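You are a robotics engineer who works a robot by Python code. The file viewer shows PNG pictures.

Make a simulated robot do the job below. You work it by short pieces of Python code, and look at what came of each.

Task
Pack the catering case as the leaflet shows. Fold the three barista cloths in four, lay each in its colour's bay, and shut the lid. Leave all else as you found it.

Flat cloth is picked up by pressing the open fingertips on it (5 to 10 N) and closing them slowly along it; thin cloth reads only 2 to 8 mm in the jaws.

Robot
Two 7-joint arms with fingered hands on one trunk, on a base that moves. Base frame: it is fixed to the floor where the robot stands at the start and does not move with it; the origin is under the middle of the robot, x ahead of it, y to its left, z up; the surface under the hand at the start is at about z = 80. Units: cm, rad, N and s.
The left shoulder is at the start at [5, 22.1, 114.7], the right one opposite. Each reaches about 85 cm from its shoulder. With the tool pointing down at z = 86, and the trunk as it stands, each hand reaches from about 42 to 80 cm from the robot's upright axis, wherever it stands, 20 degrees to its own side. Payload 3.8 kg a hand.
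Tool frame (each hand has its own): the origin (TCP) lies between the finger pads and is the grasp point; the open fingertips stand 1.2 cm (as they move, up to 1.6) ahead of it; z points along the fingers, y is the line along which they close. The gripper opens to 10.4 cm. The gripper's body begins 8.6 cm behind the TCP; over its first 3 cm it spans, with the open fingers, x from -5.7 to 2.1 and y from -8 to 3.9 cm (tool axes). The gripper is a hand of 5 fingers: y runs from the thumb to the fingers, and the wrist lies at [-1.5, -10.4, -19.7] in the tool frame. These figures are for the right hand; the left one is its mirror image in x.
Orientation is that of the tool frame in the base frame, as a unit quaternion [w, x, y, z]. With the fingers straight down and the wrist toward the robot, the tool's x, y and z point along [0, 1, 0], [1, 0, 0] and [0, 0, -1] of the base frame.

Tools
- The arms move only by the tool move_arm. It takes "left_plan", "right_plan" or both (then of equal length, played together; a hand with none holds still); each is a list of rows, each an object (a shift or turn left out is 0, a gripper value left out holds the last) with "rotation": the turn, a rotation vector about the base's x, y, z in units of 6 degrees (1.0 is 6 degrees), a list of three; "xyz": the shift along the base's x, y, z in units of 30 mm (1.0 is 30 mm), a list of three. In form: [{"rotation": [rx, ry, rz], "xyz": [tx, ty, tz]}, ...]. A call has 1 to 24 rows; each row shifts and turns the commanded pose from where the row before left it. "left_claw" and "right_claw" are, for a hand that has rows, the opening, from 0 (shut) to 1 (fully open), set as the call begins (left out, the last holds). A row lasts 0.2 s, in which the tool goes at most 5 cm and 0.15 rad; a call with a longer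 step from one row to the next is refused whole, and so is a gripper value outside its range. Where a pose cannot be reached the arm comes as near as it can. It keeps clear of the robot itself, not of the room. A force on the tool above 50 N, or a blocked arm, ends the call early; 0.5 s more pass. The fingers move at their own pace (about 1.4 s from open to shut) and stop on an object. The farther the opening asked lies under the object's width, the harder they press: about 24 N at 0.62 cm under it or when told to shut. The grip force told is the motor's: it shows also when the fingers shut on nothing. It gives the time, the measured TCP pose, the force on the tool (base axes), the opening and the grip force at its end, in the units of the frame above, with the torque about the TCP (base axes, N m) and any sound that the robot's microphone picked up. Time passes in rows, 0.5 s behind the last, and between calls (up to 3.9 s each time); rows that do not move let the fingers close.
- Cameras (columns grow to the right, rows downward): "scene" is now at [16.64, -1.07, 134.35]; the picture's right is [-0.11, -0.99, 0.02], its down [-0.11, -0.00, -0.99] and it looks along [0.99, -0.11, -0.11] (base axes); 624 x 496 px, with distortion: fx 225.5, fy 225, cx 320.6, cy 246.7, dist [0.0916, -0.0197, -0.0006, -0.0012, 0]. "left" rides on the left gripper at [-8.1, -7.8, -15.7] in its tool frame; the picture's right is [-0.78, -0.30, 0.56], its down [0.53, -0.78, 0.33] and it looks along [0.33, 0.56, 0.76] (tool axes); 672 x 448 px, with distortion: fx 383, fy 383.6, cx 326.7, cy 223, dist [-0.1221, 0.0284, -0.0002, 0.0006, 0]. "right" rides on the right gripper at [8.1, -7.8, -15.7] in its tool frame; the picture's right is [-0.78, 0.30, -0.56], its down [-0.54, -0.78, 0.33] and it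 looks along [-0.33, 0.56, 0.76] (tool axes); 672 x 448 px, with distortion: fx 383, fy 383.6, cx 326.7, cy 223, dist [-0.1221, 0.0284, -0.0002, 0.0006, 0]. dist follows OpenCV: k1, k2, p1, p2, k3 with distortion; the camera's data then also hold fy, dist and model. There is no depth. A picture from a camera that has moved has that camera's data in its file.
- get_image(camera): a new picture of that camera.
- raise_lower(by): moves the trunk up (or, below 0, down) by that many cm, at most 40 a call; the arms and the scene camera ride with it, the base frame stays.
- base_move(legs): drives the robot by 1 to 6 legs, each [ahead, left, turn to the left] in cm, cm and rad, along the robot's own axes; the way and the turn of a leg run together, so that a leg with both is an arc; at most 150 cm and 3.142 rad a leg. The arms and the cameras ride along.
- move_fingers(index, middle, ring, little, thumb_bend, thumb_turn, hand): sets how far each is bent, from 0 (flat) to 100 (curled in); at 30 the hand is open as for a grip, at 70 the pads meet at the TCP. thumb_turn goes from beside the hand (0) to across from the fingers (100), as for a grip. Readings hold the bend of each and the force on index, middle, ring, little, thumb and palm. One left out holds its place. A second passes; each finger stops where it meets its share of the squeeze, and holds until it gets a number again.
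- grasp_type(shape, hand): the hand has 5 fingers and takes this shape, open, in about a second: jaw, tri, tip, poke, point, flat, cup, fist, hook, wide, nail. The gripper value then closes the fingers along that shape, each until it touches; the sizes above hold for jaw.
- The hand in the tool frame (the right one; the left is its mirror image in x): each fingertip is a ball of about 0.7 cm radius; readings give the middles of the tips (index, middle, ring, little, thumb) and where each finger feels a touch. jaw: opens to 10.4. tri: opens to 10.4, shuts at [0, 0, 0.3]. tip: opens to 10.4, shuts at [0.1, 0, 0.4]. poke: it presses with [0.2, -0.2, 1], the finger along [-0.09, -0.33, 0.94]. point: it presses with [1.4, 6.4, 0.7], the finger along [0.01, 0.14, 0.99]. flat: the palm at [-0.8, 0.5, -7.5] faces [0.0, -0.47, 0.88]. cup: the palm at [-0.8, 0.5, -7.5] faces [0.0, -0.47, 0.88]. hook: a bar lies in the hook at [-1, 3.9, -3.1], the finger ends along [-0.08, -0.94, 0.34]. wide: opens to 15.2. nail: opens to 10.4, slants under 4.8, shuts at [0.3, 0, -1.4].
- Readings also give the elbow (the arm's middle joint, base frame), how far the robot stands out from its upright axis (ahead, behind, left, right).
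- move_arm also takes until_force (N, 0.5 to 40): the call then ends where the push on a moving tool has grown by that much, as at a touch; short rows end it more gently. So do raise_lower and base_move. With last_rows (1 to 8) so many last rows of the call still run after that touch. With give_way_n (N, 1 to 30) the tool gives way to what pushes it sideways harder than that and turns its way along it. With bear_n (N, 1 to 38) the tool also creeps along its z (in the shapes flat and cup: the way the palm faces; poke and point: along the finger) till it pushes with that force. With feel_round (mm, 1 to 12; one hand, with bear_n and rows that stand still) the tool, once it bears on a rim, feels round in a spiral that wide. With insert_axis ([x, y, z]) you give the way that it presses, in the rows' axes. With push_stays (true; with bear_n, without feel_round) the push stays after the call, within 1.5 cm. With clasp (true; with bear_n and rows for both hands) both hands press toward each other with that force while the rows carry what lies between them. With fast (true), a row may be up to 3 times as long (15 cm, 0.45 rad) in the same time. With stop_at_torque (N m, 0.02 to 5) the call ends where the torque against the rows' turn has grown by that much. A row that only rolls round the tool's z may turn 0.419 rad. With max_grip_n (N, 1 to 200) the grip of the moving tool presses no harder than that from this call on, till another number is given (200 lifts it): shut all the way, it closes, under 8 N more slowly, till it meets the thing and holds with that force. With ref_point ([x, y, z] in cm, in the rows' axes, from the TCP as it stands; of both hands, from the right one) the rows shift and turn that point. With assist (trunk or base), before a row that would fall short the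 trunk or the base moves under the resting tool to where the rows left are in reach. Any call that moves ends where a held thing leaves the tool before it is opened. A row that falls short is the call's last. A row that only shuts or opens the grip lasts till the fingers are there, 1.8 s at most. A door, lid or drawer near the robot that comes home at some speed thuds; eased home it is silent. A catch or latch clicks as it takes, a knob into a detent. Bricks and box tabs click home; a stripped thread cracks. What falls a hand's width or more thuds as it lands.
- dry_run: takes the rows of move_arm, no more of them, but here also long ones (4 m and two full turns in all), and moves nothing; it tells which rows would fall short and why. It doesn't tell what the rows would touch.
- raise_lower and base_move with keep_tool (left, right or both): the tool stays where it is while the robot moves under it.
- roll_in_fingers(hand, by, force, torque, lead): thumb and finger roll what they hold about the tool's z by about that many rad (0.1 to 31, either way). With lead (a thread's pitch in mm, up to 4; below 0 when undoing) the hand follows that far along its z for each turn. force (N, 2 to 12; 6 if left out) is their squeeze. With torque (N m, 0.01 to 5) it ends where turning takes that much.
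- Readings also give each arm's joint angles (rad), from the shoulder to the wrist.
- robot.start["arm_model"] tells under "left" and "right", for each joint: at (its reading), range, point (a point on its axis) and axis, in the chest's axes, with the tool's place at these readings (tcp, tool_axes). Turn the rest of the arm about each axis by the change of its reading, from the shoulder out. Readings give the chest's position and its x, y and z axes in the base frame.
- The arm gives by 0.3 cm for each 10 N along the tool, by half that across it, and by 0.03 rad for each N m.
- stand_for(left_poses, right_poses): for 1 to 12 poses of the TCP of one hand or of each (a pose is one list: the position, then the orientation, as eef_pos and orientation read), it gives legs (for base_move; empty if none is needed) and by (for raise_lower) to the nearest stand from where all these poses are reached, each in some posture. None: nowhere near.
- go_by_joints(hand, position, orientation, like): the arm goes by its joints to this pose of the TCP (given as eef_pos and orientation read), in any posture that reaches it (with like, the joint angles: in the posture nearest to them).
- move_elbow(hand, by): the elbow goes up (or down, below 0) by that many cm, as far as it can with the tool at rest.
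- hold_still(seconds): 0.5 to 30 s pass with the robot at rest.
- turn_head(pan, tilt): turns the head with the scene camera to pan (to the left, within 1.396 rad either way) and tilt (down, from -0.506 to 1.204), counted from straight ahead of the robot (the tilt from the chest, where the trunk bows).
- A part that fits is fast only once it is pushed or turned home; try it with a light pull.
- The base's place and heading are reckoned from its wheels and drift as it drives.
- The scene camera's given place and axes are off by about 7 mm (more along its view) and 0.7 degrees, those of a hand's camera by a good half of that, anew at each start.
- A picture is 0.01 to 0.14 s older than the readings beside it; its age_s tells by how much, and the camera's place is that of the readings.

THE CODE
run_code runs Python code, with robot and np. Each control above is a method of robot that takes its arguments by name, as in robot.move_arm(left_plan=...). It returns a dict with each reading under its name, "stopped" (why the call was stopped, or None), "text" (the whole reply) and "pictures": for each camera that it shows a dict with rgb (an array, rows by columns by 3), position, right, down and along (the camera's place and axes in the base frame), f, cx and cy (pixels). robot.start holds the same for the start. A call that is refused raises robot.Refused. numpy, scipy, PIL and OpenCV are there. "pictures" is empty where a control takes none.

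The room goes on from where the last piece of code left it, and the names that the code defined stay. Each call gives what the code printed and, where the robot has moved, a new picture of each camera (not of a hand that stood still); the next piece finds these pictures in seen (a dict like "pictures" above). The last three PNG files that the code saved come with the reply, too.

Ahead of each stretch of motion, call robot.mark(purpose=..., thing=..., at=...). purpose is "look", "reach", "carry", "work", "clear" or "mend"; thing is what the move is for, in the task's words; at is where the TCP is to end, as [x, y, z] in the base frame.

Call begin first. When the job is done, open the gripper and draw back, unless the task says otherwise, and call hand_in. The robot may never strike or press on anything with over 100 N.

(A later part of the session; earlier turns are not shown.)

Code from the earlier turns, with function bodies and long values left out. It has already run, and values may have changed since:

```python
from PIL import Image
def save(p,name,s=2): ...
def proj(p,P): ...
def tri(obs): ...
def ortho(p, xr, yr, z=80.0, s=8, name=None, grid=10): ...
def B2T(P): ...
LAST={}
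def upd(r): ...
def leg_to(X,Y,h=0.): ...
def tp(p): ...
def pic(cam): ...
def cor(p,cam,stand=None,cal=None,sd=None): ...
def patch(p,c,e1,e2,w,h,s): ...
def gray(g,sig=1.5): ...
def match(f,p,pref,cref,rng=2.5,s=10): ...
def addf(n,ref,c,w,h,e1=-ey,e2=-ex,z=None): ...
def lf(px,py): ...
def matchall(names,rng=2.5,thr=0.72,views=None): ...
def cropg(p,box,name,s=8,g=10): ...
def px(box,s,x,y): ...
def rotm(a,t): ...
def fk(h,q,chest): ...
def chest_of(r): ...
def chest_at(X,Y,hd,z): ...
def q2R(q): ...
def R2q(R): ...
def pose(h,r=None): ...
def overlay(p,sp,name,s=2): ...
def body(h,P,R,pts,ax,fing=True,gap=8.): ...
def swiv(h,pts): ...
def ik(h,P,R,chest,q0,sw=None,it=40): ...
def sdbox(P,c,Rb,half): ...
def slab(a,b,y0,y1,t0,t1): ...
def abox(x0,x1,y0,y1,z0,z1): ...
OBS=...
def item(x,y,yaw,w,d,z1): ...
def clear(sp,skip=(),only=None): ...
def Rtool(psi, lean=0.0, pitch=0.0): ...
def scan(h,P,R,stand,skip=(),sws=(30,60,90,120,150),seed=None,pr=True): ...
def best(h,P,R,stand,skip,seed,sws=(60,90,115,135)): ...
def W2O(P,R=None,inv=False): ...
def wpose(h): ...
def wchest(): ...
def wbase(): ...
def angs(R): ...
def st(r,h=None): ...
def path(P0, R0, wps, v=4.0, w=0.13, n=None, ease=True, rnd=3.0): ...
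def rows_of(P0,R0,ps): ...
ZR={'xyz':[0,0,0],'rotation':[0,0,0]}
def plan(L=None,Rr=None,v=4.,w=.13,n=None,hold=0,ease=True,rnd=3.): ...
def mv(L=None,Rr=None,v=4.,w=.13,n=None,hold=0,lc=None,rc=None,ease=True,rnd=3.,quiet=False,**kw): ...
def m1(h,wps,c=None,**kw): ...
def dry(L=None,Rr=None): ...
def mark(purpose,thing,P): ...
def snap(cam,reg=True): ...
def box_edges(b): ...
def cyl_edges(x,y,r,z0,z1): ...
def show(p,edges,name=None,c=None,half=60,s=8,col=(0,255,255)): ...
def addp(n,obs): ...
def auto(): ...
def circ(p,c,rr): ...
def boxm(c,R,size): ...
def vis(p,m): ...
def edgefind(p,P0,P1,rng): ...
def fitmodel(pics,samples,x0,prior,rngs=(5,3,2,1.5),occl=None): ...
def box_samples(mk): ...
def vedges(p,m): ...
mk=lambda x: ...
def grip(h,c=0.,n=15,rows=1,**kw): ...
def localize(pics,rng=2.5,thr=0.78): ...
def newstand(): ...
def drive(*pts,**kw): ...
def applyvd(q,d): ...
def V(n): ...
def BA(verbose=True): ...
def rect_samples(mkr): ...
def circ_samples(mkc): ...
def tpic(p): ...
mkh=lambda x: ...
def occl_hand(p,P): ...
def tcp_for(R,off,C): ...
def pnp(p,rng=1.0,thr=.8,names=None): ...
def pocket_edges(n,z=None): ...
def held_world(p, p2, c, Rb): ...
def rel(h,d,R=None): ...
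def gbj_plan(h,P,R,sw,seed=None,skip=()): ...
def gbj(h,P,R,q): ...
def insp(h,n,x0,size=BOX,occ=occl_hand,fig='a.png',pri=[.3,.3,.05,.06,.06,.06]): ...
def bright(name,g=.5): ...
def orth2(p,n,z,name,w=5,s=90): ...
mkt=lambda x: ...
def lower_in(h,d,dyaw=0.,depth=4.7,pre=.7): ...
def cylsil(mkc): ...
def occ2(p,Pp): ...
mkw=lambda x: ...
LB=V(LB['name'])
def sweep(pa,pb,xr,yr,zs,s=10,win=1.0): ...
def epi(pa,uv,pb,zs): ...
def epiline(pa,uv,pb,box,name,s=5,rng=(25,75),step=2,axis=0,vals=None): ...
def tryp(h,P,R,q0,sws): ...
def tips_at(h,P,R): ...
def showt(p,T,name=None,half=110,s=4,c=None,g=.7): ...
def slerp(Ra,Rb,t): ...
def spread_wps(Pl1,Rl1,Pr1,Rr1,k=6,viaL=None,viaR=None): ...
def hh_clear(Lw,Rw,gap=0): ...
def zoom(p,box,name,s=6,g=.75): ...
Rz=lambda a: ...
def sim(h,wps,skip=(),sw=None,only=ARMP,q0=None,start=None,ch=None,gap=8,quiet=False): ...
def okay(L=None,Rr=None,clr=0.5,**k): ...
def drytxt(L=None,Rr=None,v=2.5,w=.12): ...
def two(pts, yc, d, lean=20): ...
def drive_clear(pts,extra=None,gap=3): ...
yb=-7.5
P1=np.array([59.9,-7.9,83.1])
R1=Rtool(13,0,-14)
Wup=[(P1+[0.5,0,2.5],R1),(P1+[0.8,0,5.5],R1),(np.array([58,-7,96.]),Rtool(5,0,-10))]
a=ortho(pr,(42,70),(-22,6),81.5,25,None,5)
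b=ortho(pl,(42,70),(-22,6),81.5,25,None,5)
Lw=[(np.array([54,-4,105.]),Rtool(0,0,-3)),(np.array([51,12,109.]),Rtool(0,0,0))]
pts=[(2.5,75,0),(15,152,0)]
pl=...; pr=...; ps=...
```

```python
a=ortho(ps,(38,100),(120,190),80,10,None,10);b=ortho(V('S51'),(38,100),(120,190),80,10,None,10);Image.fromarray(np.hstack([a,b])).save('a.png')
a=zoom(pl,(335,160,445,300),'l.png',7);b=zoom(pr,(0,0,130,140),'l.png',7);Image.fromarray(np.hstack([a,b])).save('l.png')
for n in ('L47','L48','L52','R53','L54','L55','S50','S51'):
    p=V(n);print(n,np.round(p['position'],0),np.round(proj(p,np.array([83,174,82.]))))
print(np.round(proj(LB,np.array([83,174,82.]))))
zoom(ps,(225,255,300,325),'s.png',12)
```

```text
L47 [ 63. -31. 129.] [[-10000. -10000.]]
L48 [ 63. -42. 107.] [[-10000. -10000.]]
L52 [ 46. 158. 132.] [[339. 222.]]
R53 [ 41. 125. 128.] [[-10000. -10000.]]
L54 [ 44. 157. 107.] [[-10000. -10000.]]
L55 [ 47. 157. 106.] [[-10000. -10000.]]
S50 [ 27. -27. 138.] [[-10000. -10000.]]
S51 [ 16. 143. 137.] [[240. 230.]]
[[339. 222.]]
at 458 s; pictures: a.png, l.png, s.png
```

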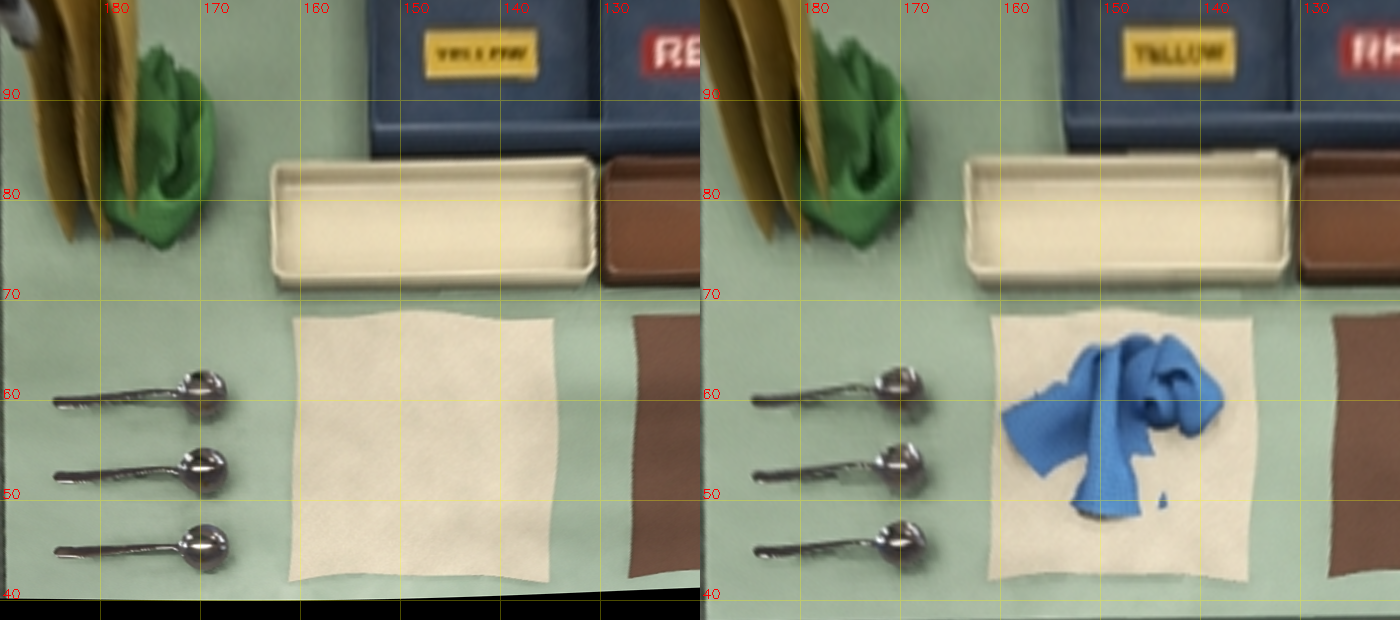

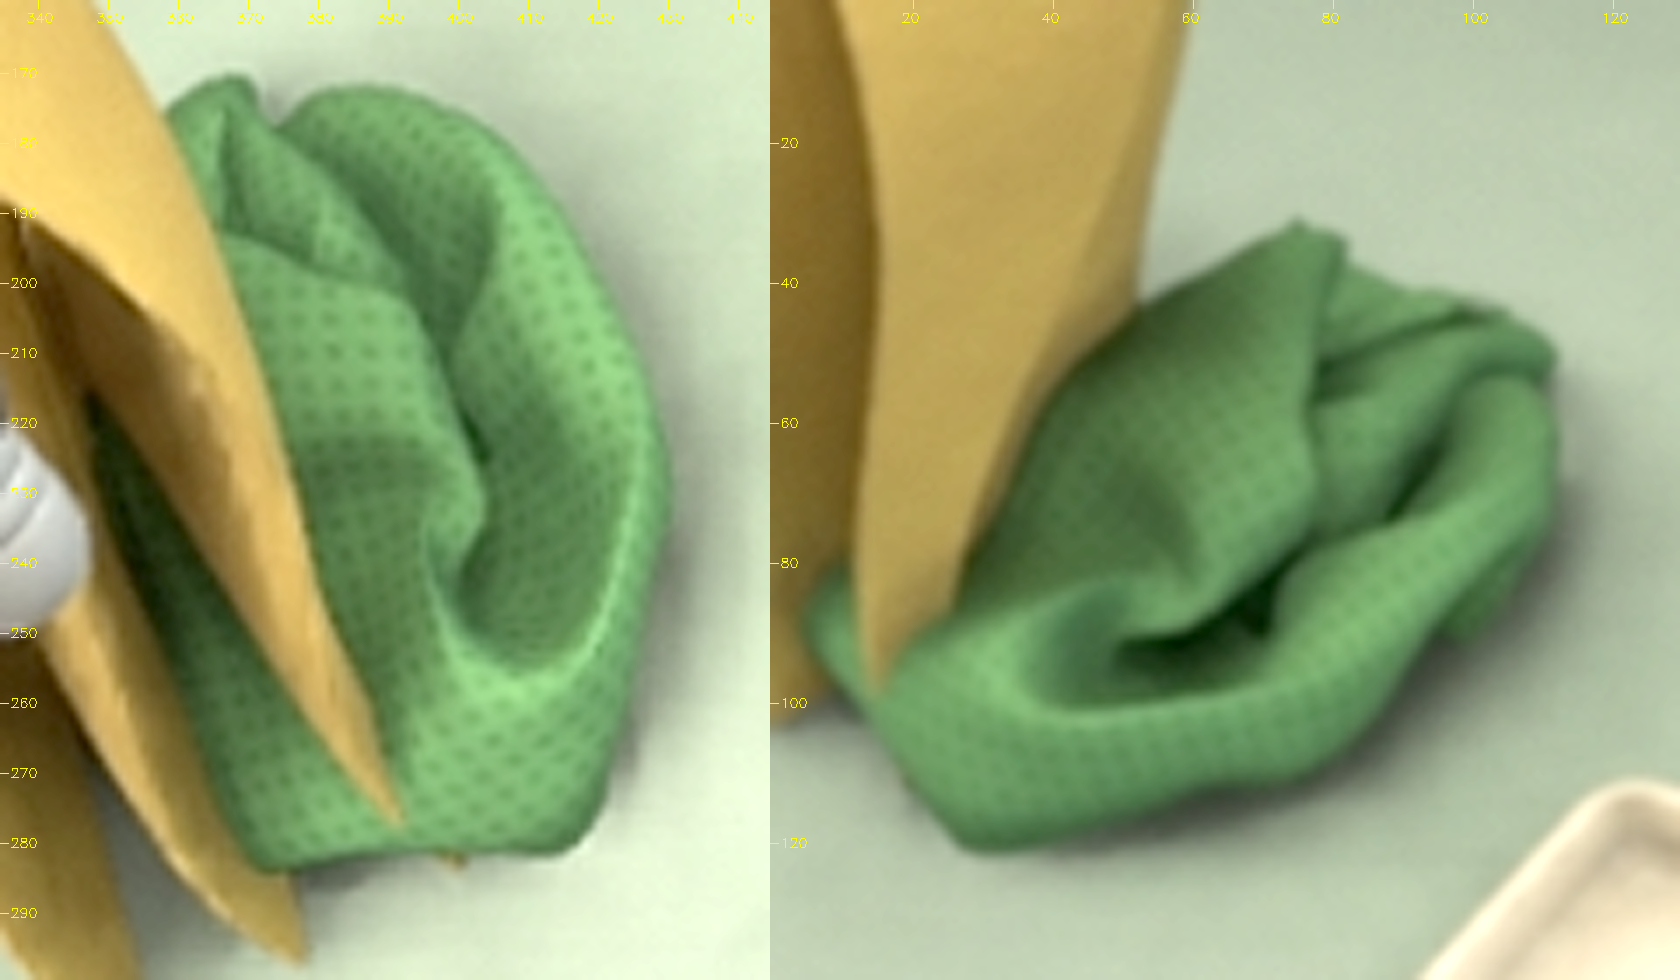

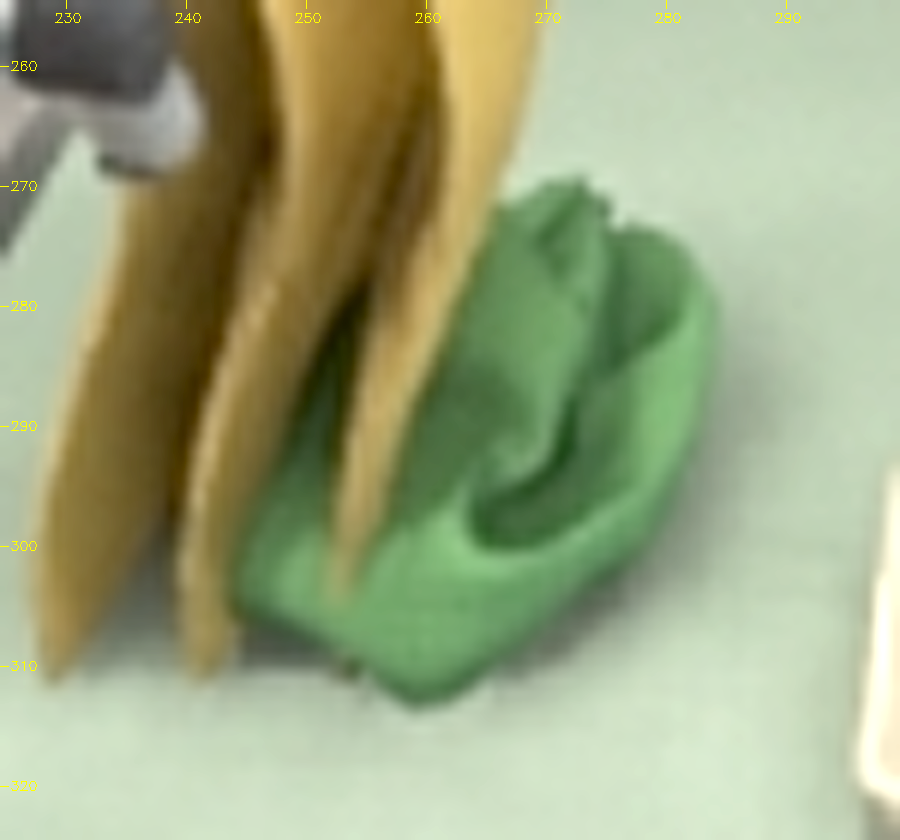

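```python
for o in ([(pl,409,256),(pr,44,101),(ps,266.5,301)],[(pl,423,240),(pr,71,97),(ps,276,297)],[(pl,426,212),(pr,88,75),(ps,280,286)],[(pl,392,278),(pr,16,99),(ps,253,305)],[(pl,413,281),(pr,30,121),(ps,260,313)],[(pl,271,65),(ps,270.5,212)]):
    c,e=tri(o);print(np.round(c,1),e)
OBS['yellow']=(np.array([82,181,93.]),np.eye(3),np.array([6.5,5,13.]))
OBS['trayC']=(np.array([77.8,147,81.]),np.eye(3),np.array([6.5,16,1.1]))
OBS['trayB']=(np.array([97,130,82.]),np.eye(3),np.array([11.5,23,2.]))
```

```text
[ 77.6 172.4  82.4] [array([ 1.8, -3.1]), array([-0.8,  0.8]), array([-1.2,  0.1])]
[ 79.2 169.8  82.4] [array([-0.1, -8.6]), array([-4.6,  4.4]), array([-1. ,  0.1])]
[ 80.9 167.8  85.4] [array([-5.3, -9. ]), array([-7.3,  7. ]), array([ 1.3, -0.2])]
[ 76.2 175.8  82.3] [array([ 0.6, -1.3]), array([-0.5,  0.6]), array([-0.5, -0.1])]
[ 75.6 174.1  79.5] [array([ 1.6, -1.8]), array([-0.3,  0.2]), array([-0.9,  0.1])]
[ 92.5 171.1 104.7] [array([-0.1,  0.2]), array([ 0.1, -0. ])]
at 458 s; pictures: none, as the robot has not moved
```

```python
OBS['yellow']=(np.array([84.5,180,94.]),np.eye(3),np.array([8.3,5.5,12.]))
Pg=np.array([78.1,171.1,81.9])
Lw=[(np.array([58,178,108.]),Rtool(-10,-25)),(np.array([54,182,102.]),Rtool(-10,-60))]
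for psi,ln,pt in((30,12,12),(20,15,10),(35,10,5)):
    Rg=Rtool(psi,ln,pt)
    Rw=[(np.array([68,152,100.]),Rtool(psi/2,15,pt/2)),(Pg-7*Rg[:,2],Rg),(Pg,Rg)]
    print(psi,ln,pt,okay(Lw,Rw,gap=4,only=None,skip=('table',)));hh_clear(Lw,Rw,4)
Rg=Rtool(30,12,12)
T=[Pg+Rg@np.array(t) for t in([.9,2.7,.4],[-.86,2.7,.4],[0,-2.7,.3])]
a=showt(pl,T,None,half=60,s=7);b=showt(ps,T,None,half=30,s=14);Image.fromarray(np.hstack([a,b])).save('a.png')
```

```text
sim left worst (9.1, 'fing', 'yellow', array([ 63.8, 172.1, 108.9])) err 0.01 margin 0.0 min|q6| 0.61 q [ 1.09  1.78 -1.34  2.02  2.86 -0.72 -0.4 ] sw 105
sim right worst (0.7, 'fing', 'yellow', array([ 78.1, 171.1,  81.9])) err 0.01 margin 0.19 min|q6| 0.41 q [ 1.3  -0.06 -1.67  0.75 -2.1   0.41 -2.47] sw 85
30 12 12 True
hand-hand (np.float64(10.9), 'fing', 'cam', 24) dist 27.6 39.9
sim left worst (9.1, 'fing', 'yellow', array([ 63.8, 172.1, 108.9])) err 0.01 margin 0.0 min|q6| 0.61 q [ 1.09  1.78 -1.34  2.02  2.86 -0.72 -0.4 ] sw 105
sim right worst (1.1, 'fing', 'yellow', array([ 78.1, 171.1,  81.9])) err 0.0 margin 0.19 min|q6| 0.5 q [ 1.29 -0.07 -1.66  0.78 -2.31  0.5  -2.11] sw 84
20 15 10 True
hand-hand (np.float64(10.2), 'fing', 'cam', 24) dist 27.6 39.9
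sim left worst (9.1, 'fing', 'yellow', array([ 63.8, 172.1, 108.9])) err 0.01 margin 0.0 min|q6| 0.61 q [ 1.09  1.78 -1.34  2.02  2.86 -0.72 -0.4 ] sw 105
sim right worst (0.5, 'fing', 'yellow', array([ 78.1, 171.1,  81.9])) err 0.18 margin 0.0 min|q6| 0.51 q [ 1.34 -0.2  -1.72  0.5  -1.57  0.51 -3.  ] sw 90
35 10 5 False
hand-hand (np.float64(11.6), 'fing', 'cam', 25) dist 27.5 39.8
at 458 s; pictures: scene, a.png
```

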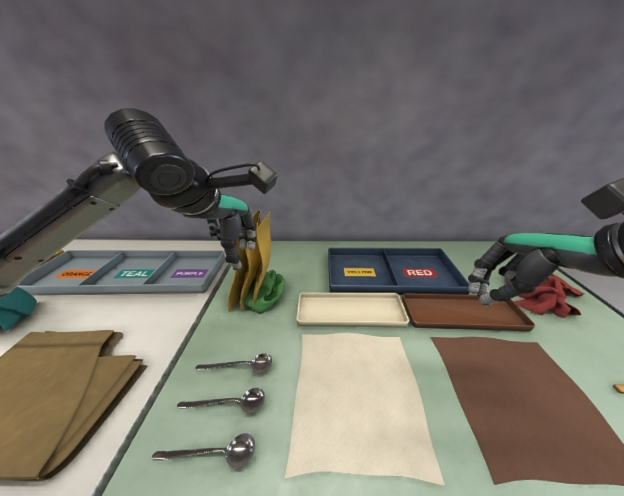

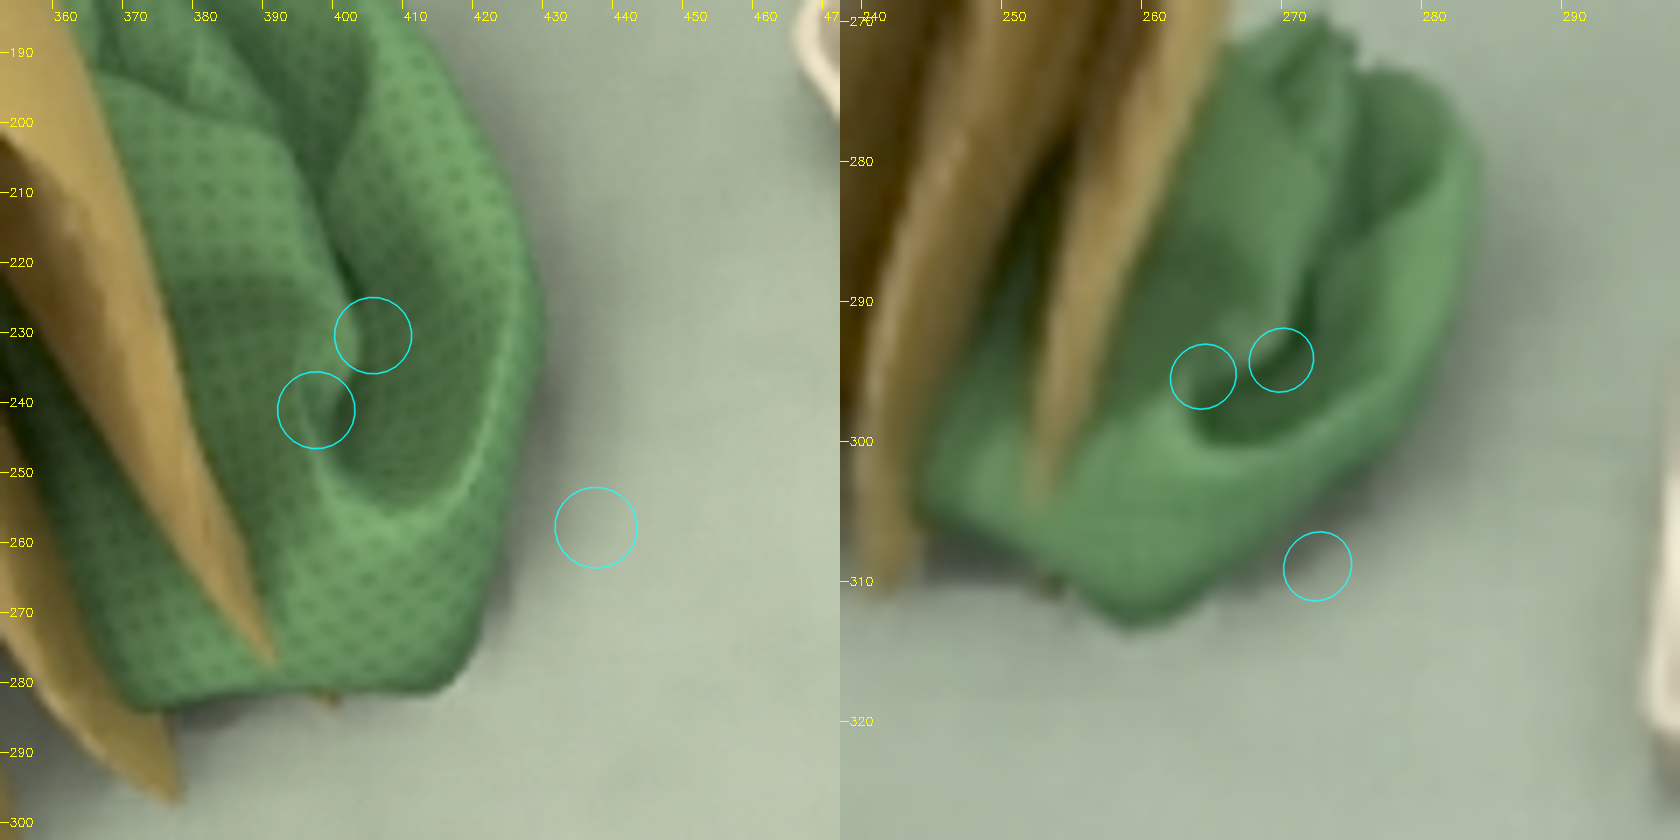

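```python
Pg=np.array([78.2,170.7,81.95]);Rg=Rtool(30,12,10)
Lw=[(np.array([63,177,108.]),Rtool(-8,-25)),(np.array([63,182,104.]),Rtool(-15,-55))]
Rw=[(np.array([68,152,100.]),Rtool(15,15,5)),(Pg-7*Rg[:,2],Rg),(Pg-2.5*Rg[:,2],Rg)]
hh_clear(Lw,Rw,4)
if okay(Lw,Rw+[(Pg,Rg)],gap=3.6,only=None,skip=('table',)):
    mark('reach','green cloth',Pg)
    r=mv(L=Lw,Rr=Rw,v=3.5,rc=.35,lc=.4)
    r=m1('right',[(Pg,Rg)],v=.6,until_force=4)
    pr0=snap('right',reg=False)
    r=grip('right',n=20,rows=3)
pl=snap('left',reg=False);ps=snap('scene',reg=False);pr=snap('right',reg=False)
a=zoom(pr0,(200,180,400,380),'l.png',4);b=zoom(pr,(200,180,400,380),'l.png',4);Image.fromarray(np.hstack([a,b])).save('l.png')
```

```text
hand-hand (np.float64(8.7), 'fing', 'cam', 25) dist 24.2 39.9
sim left worst (6.3, 'hand', 'yellow', array([ 63., 182., 104.])) err 0.0 margin 0.32 min|q6| 1.1 q [ 0.37  1.1  -0.09  1.69  2.03 -1.17  0.14] sw 62
sim right worst (1.2, 'fing', 'yellow', array([ 78.2, 170.7,  82. ])) err 0.01 margin 0.19 min|q6| 0.44 q [ 1.3  -0.07 -1.64  0.71 -2.    0.44 -2.58] sw 84
t 461.8 stopped: None | base [ 15.04 154.98   0.  ] chest [ 14.9 155.  120. ]
  left [ 63.09 181.95 104.04] [-15.   54.8  -0.1] F [-0.7 -0.2 -0.1] gap 4.21 grip 0.1 ff [0.0, 0.0, 0.0, 0.1, 0.1, 0.0] 
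     q [ 0.37  1.08 -0.08  1.69  2.01 -1.18  0.16] sw 61 clr (6.2, 'hand', 'yellow')
  right [ 77.92 170.08  84.39] [ 27.8 -11.9   9.5] F [0.1 0.3 0.3] gap 3.7 grip 0.0 ff [0.0, 0.0, 0.0, 0.0, 0.0, 0.0] 
     q [ 1.34  0.   -1.63  0.86 -2.06  0.51 -2.49] sw 85 clr (3.1, 'hand', 'yellow')
  > left joints allow a turn about the tool's z of: [1.571, -2.618]
  > right joints allow a turn about the tool's z of: [1.047, 0.0]
  > stops so far: 1
t 463.5 stopped: None | base [ 15.04 154.98   0.  ] chest [ 14.9 155.  120. ]
  right [ 78.41 170.62  81.76] [ 27.9 -12.   10.1] F [ 0.5  0.7 -0.3] gap 3.7 grip 0.0 ff [0.0, 0.0, 0.1, 0.0, 0.0, 0.1] 
     q [ 1.29 -0.06 -1.63  0.72 -2.02  0.44 -2.58] sw 84 clr (2.6, 'hand', 'yellow')
  > right joints allow a turn about the tool's z of: [0.873, 0.0]
  > stops so far: 1
t 465.5 stopped: None | base [ 15.04 154.98   0.  ] chest [ 14.9 155.  120. ]
  right [ 78.41 170.62  81.77] [ 27.8 -11.9  10.2] F [ 0.1 -0.   0.4] gap 0.0 grip 3.8 ff [0.1, 0.0, 0.1, 0.1, 0.0, 0.0] 
     q [ 1.29 -0.06 -1.63  0.72 -2.02  0.44 -2.57] sw 84 clr (2.6, 'hand', 'yellow')
  > right joints allow a turn about the tool's z of: [0.873, 0.0]
  > stops so far: 1
  tips [[0.83, 0.38, 0.52], [-0.76, 0.32, 0.56], [-2.53, -0.63, -5.45], [-3.61, -0.81, -6.17], [-0.01, -1.12, 0.46]]
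at 466 s; pictures: scene, right, left, l.png
```

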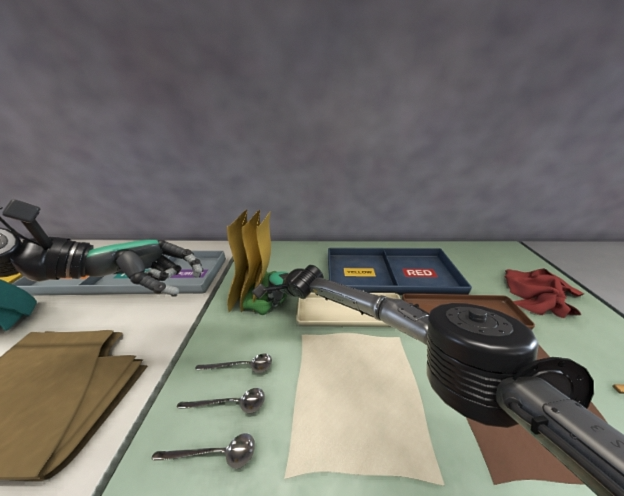

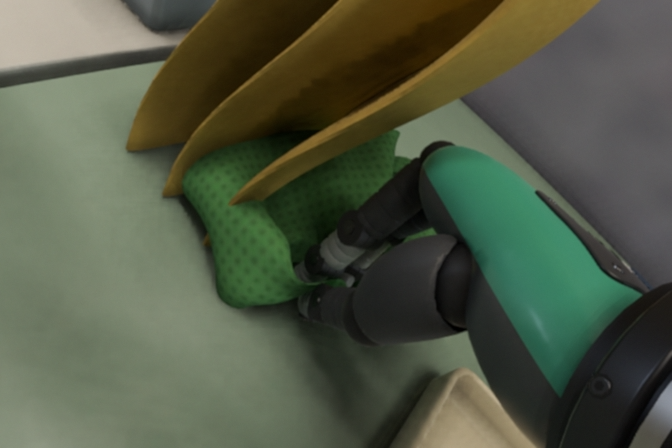

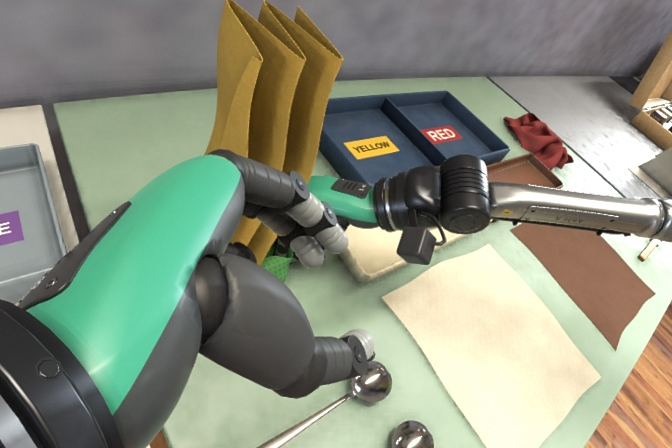

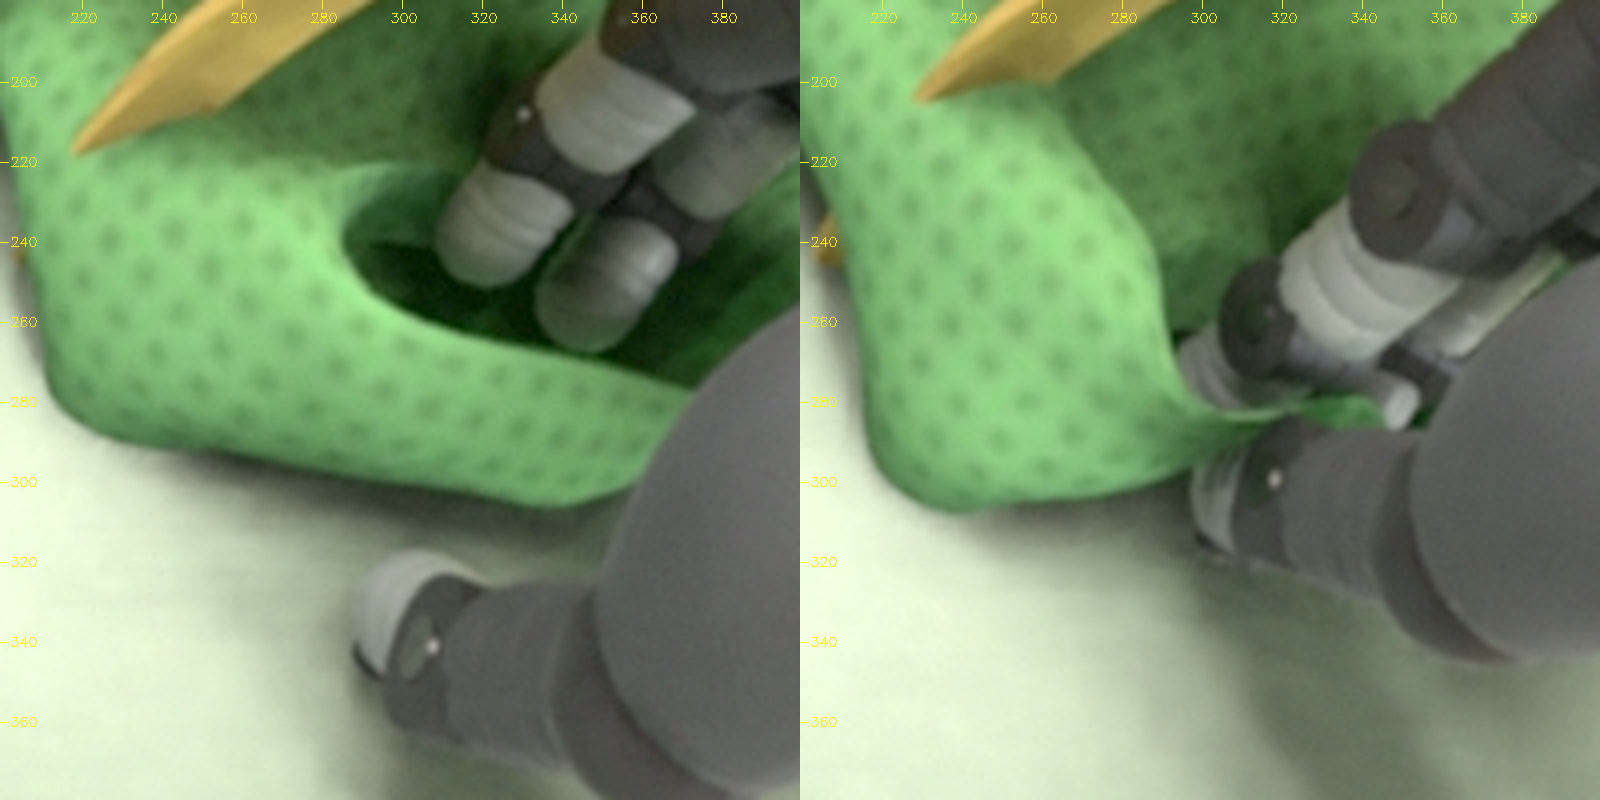

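```python
P,R=wpose('right')
Rw=[(P+[-1,-1.5,3],R),(np.array([73,164,94.]),Rtool(15,12,5)),(np.array([66,157,108.]),Rtool(0,10,0)),(np.array([64,154,117.]),Rtool(0,10,-10))]
if okay(None,Rw,gap=0):
    mark('carry','green cloth: lift it to hang',Rw[-1][0])
    r=m1('right',Rw,v=2.2,c=0,max_grip_n=20,hold=2)
print(LAST['right_fingertips'])
```

```text
sim right worst (3.3, 'hand', 'yellow', array([ 77.8, 169.8,  83.5])) err 0.0 margin 0.4 min|q6| 0.48 q [ 1.85  0.53 -1.27  1.71 -1.73  1.61 -1.92] sw 84
t 471.1 stopped: None | base [ 15.04 154.98   0.  ] chest [ 15.  155.1 119.8]
  right [ 63.81 154.08 117.07] [  2.1 -10.3 -10. ] F [-0.9  0.8 -0.3] gap 0.0 grip 19.9 ff [0.0, 0.0, 0.0, 0.0, 0.0, 0.0] 
     q [ 1.85  0.54 -1.27  1.72 -1.73  1.61 -1.92] sw 83 clr (26.5, 'hand', 'yellow')
  > right joints allow a turn about the tool's z of: [1.745, -0.873]
  > stops so far: 1
[[1.0, 0.0, 0.27], [-0.81, 0.12, 0.5], [-2.51, -0.51, -6.5], [-3.68, -0.51, -7.11], [0.0, -0.97, 0.45]]
at 471 s; pictures: scene, right
```

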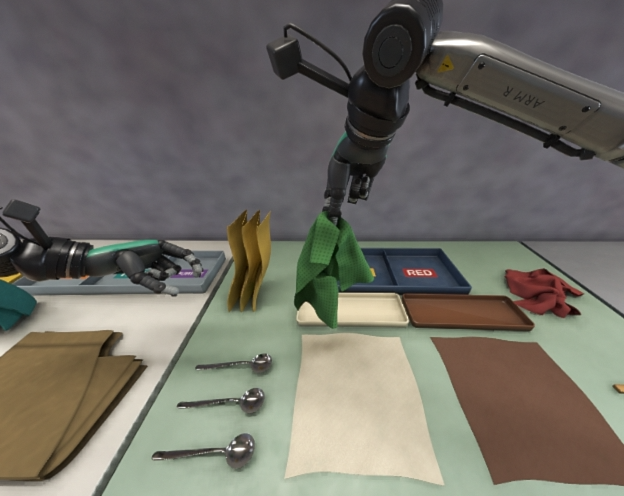

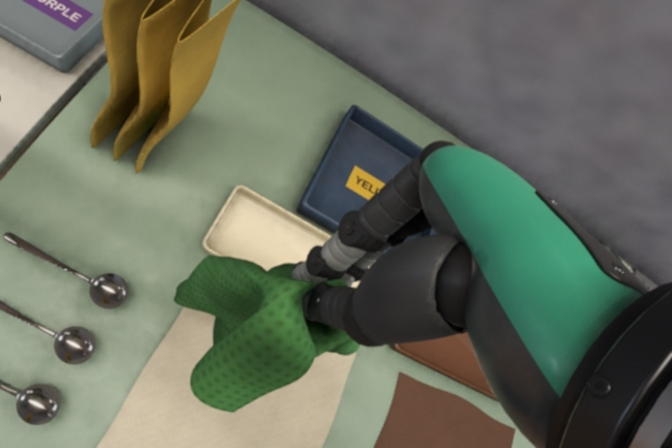

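```python
pl=snap('left',reg=False);ps=snap('scene',reg=False);pr=snap('right',reg=False)
zoom(ps,(250,190,400,370),'s.png',6);save(pl,'l.png');save(pr,'r.png')
```

```text
at 474 s; pictures: s.png, l.png, r.png
```

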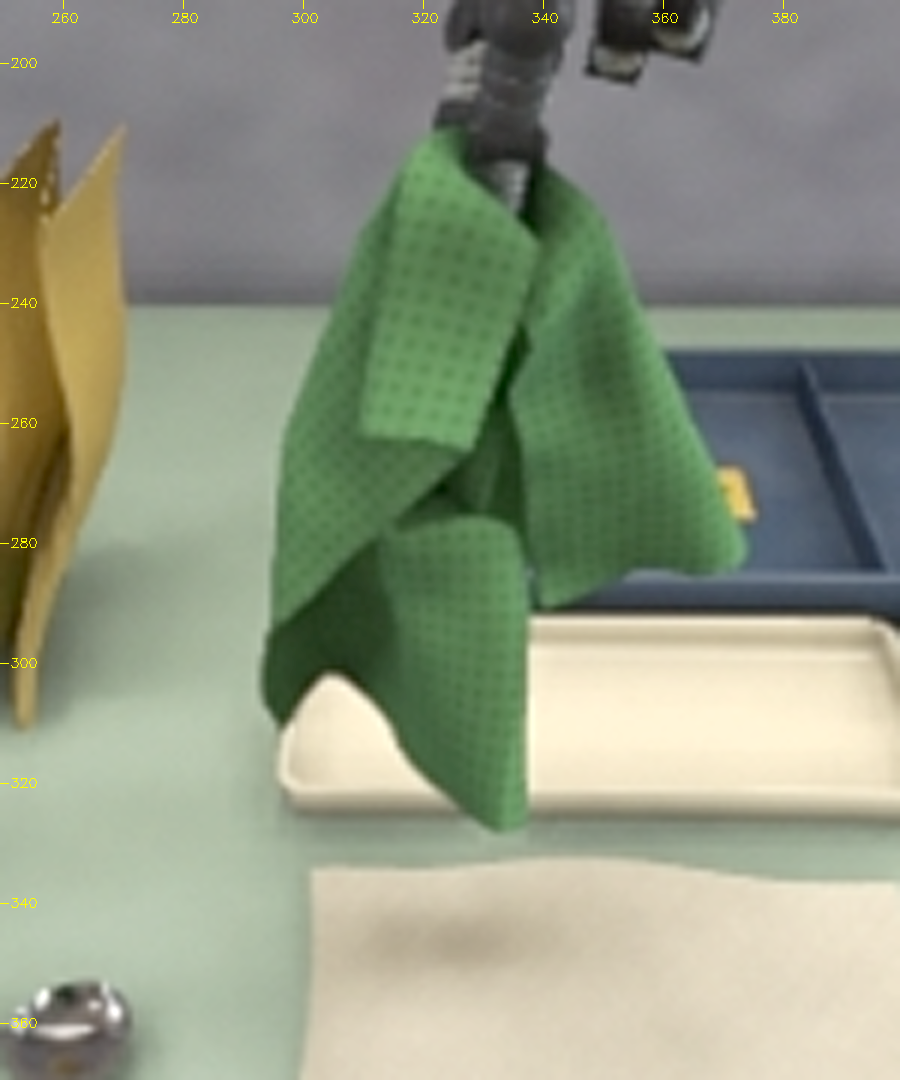

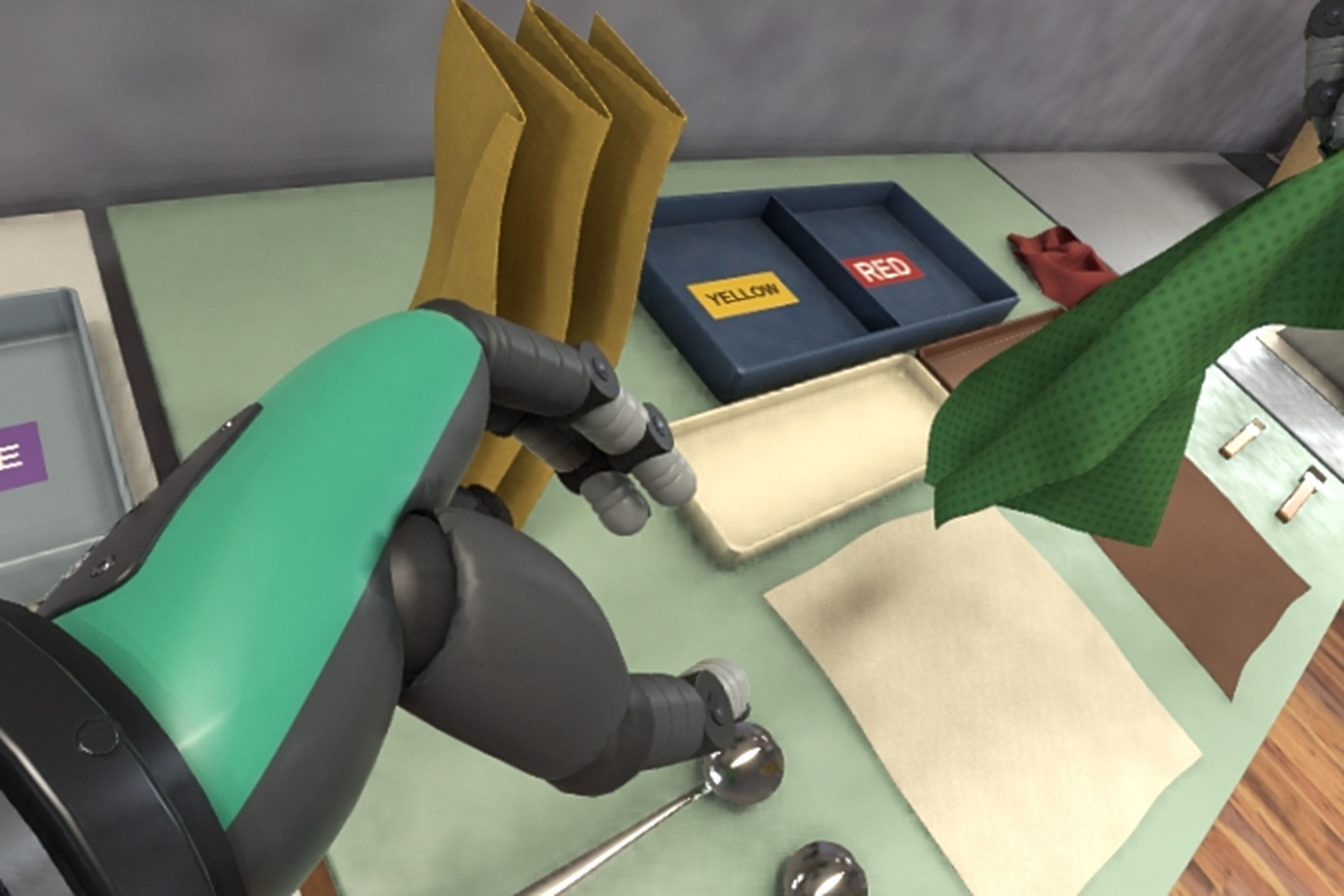

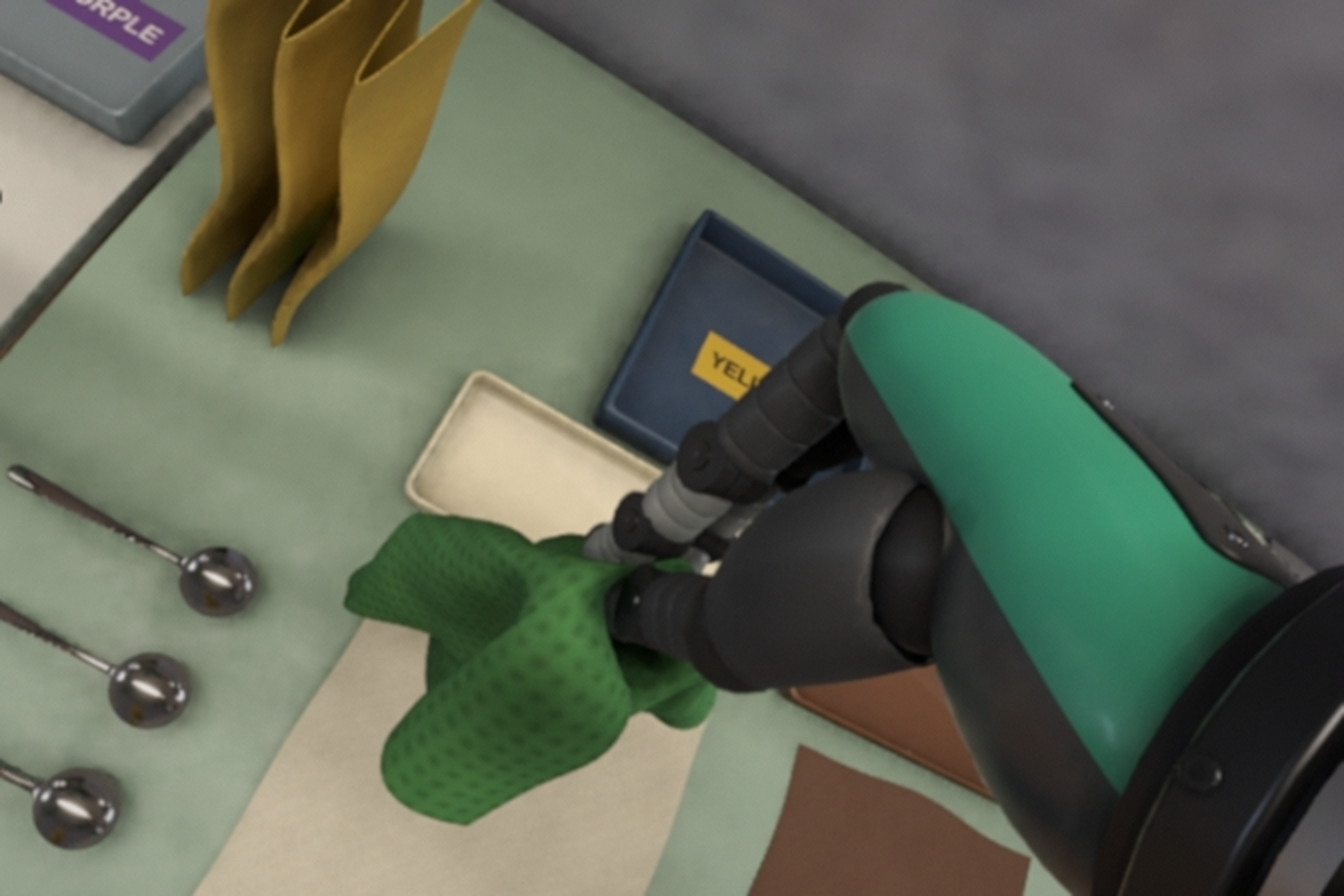

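```python
P,R=wpose('right')
for o in ([(pl,468,263),(ps,296,310),(pr,173,302)],[(pl,576,273),(ps,334,327)],[(pl,464,241),(ps,305,302)],[(pl,540,238),(ps,295,294)]):
    c,e=tri(o);print(np.round(c,1),round(np.linalg.norm(c-P),1),e,proj(pr,c))
zoom(pl,(440,60,672,300),'l.png',5,g=.6);zoom(ps,(280,205,385,340),'s.png',9,g=.6);zoom(pr,(160,240,380,420),'r.png',5,g=.6)
```

```text
[ 62.6 160.9  95.6] 22.6 [array([7.8, 5. ]), array([-0.9,  1.8]), array([  5.3, -10.7])] [[178.28 291.32]]
[ 56.6 152.9  98.6] 19.8 [array([ 0. , -0.4]), array([-0.1,  0.2])] [[225.02 389.73]]
[ 65.7 159.   95.2] 22.5 [array([-0. ,  0.1]), array([ 0., -0.])] [[210.67 273.63]]
[ 60.8 160.3 102.5] 16.1 [array([ 0.1, -0.9]), array([-0.1,  0.4])] [[172.99 303.56]]
at 474 s; pictures: l.png, s.png, r.png
```

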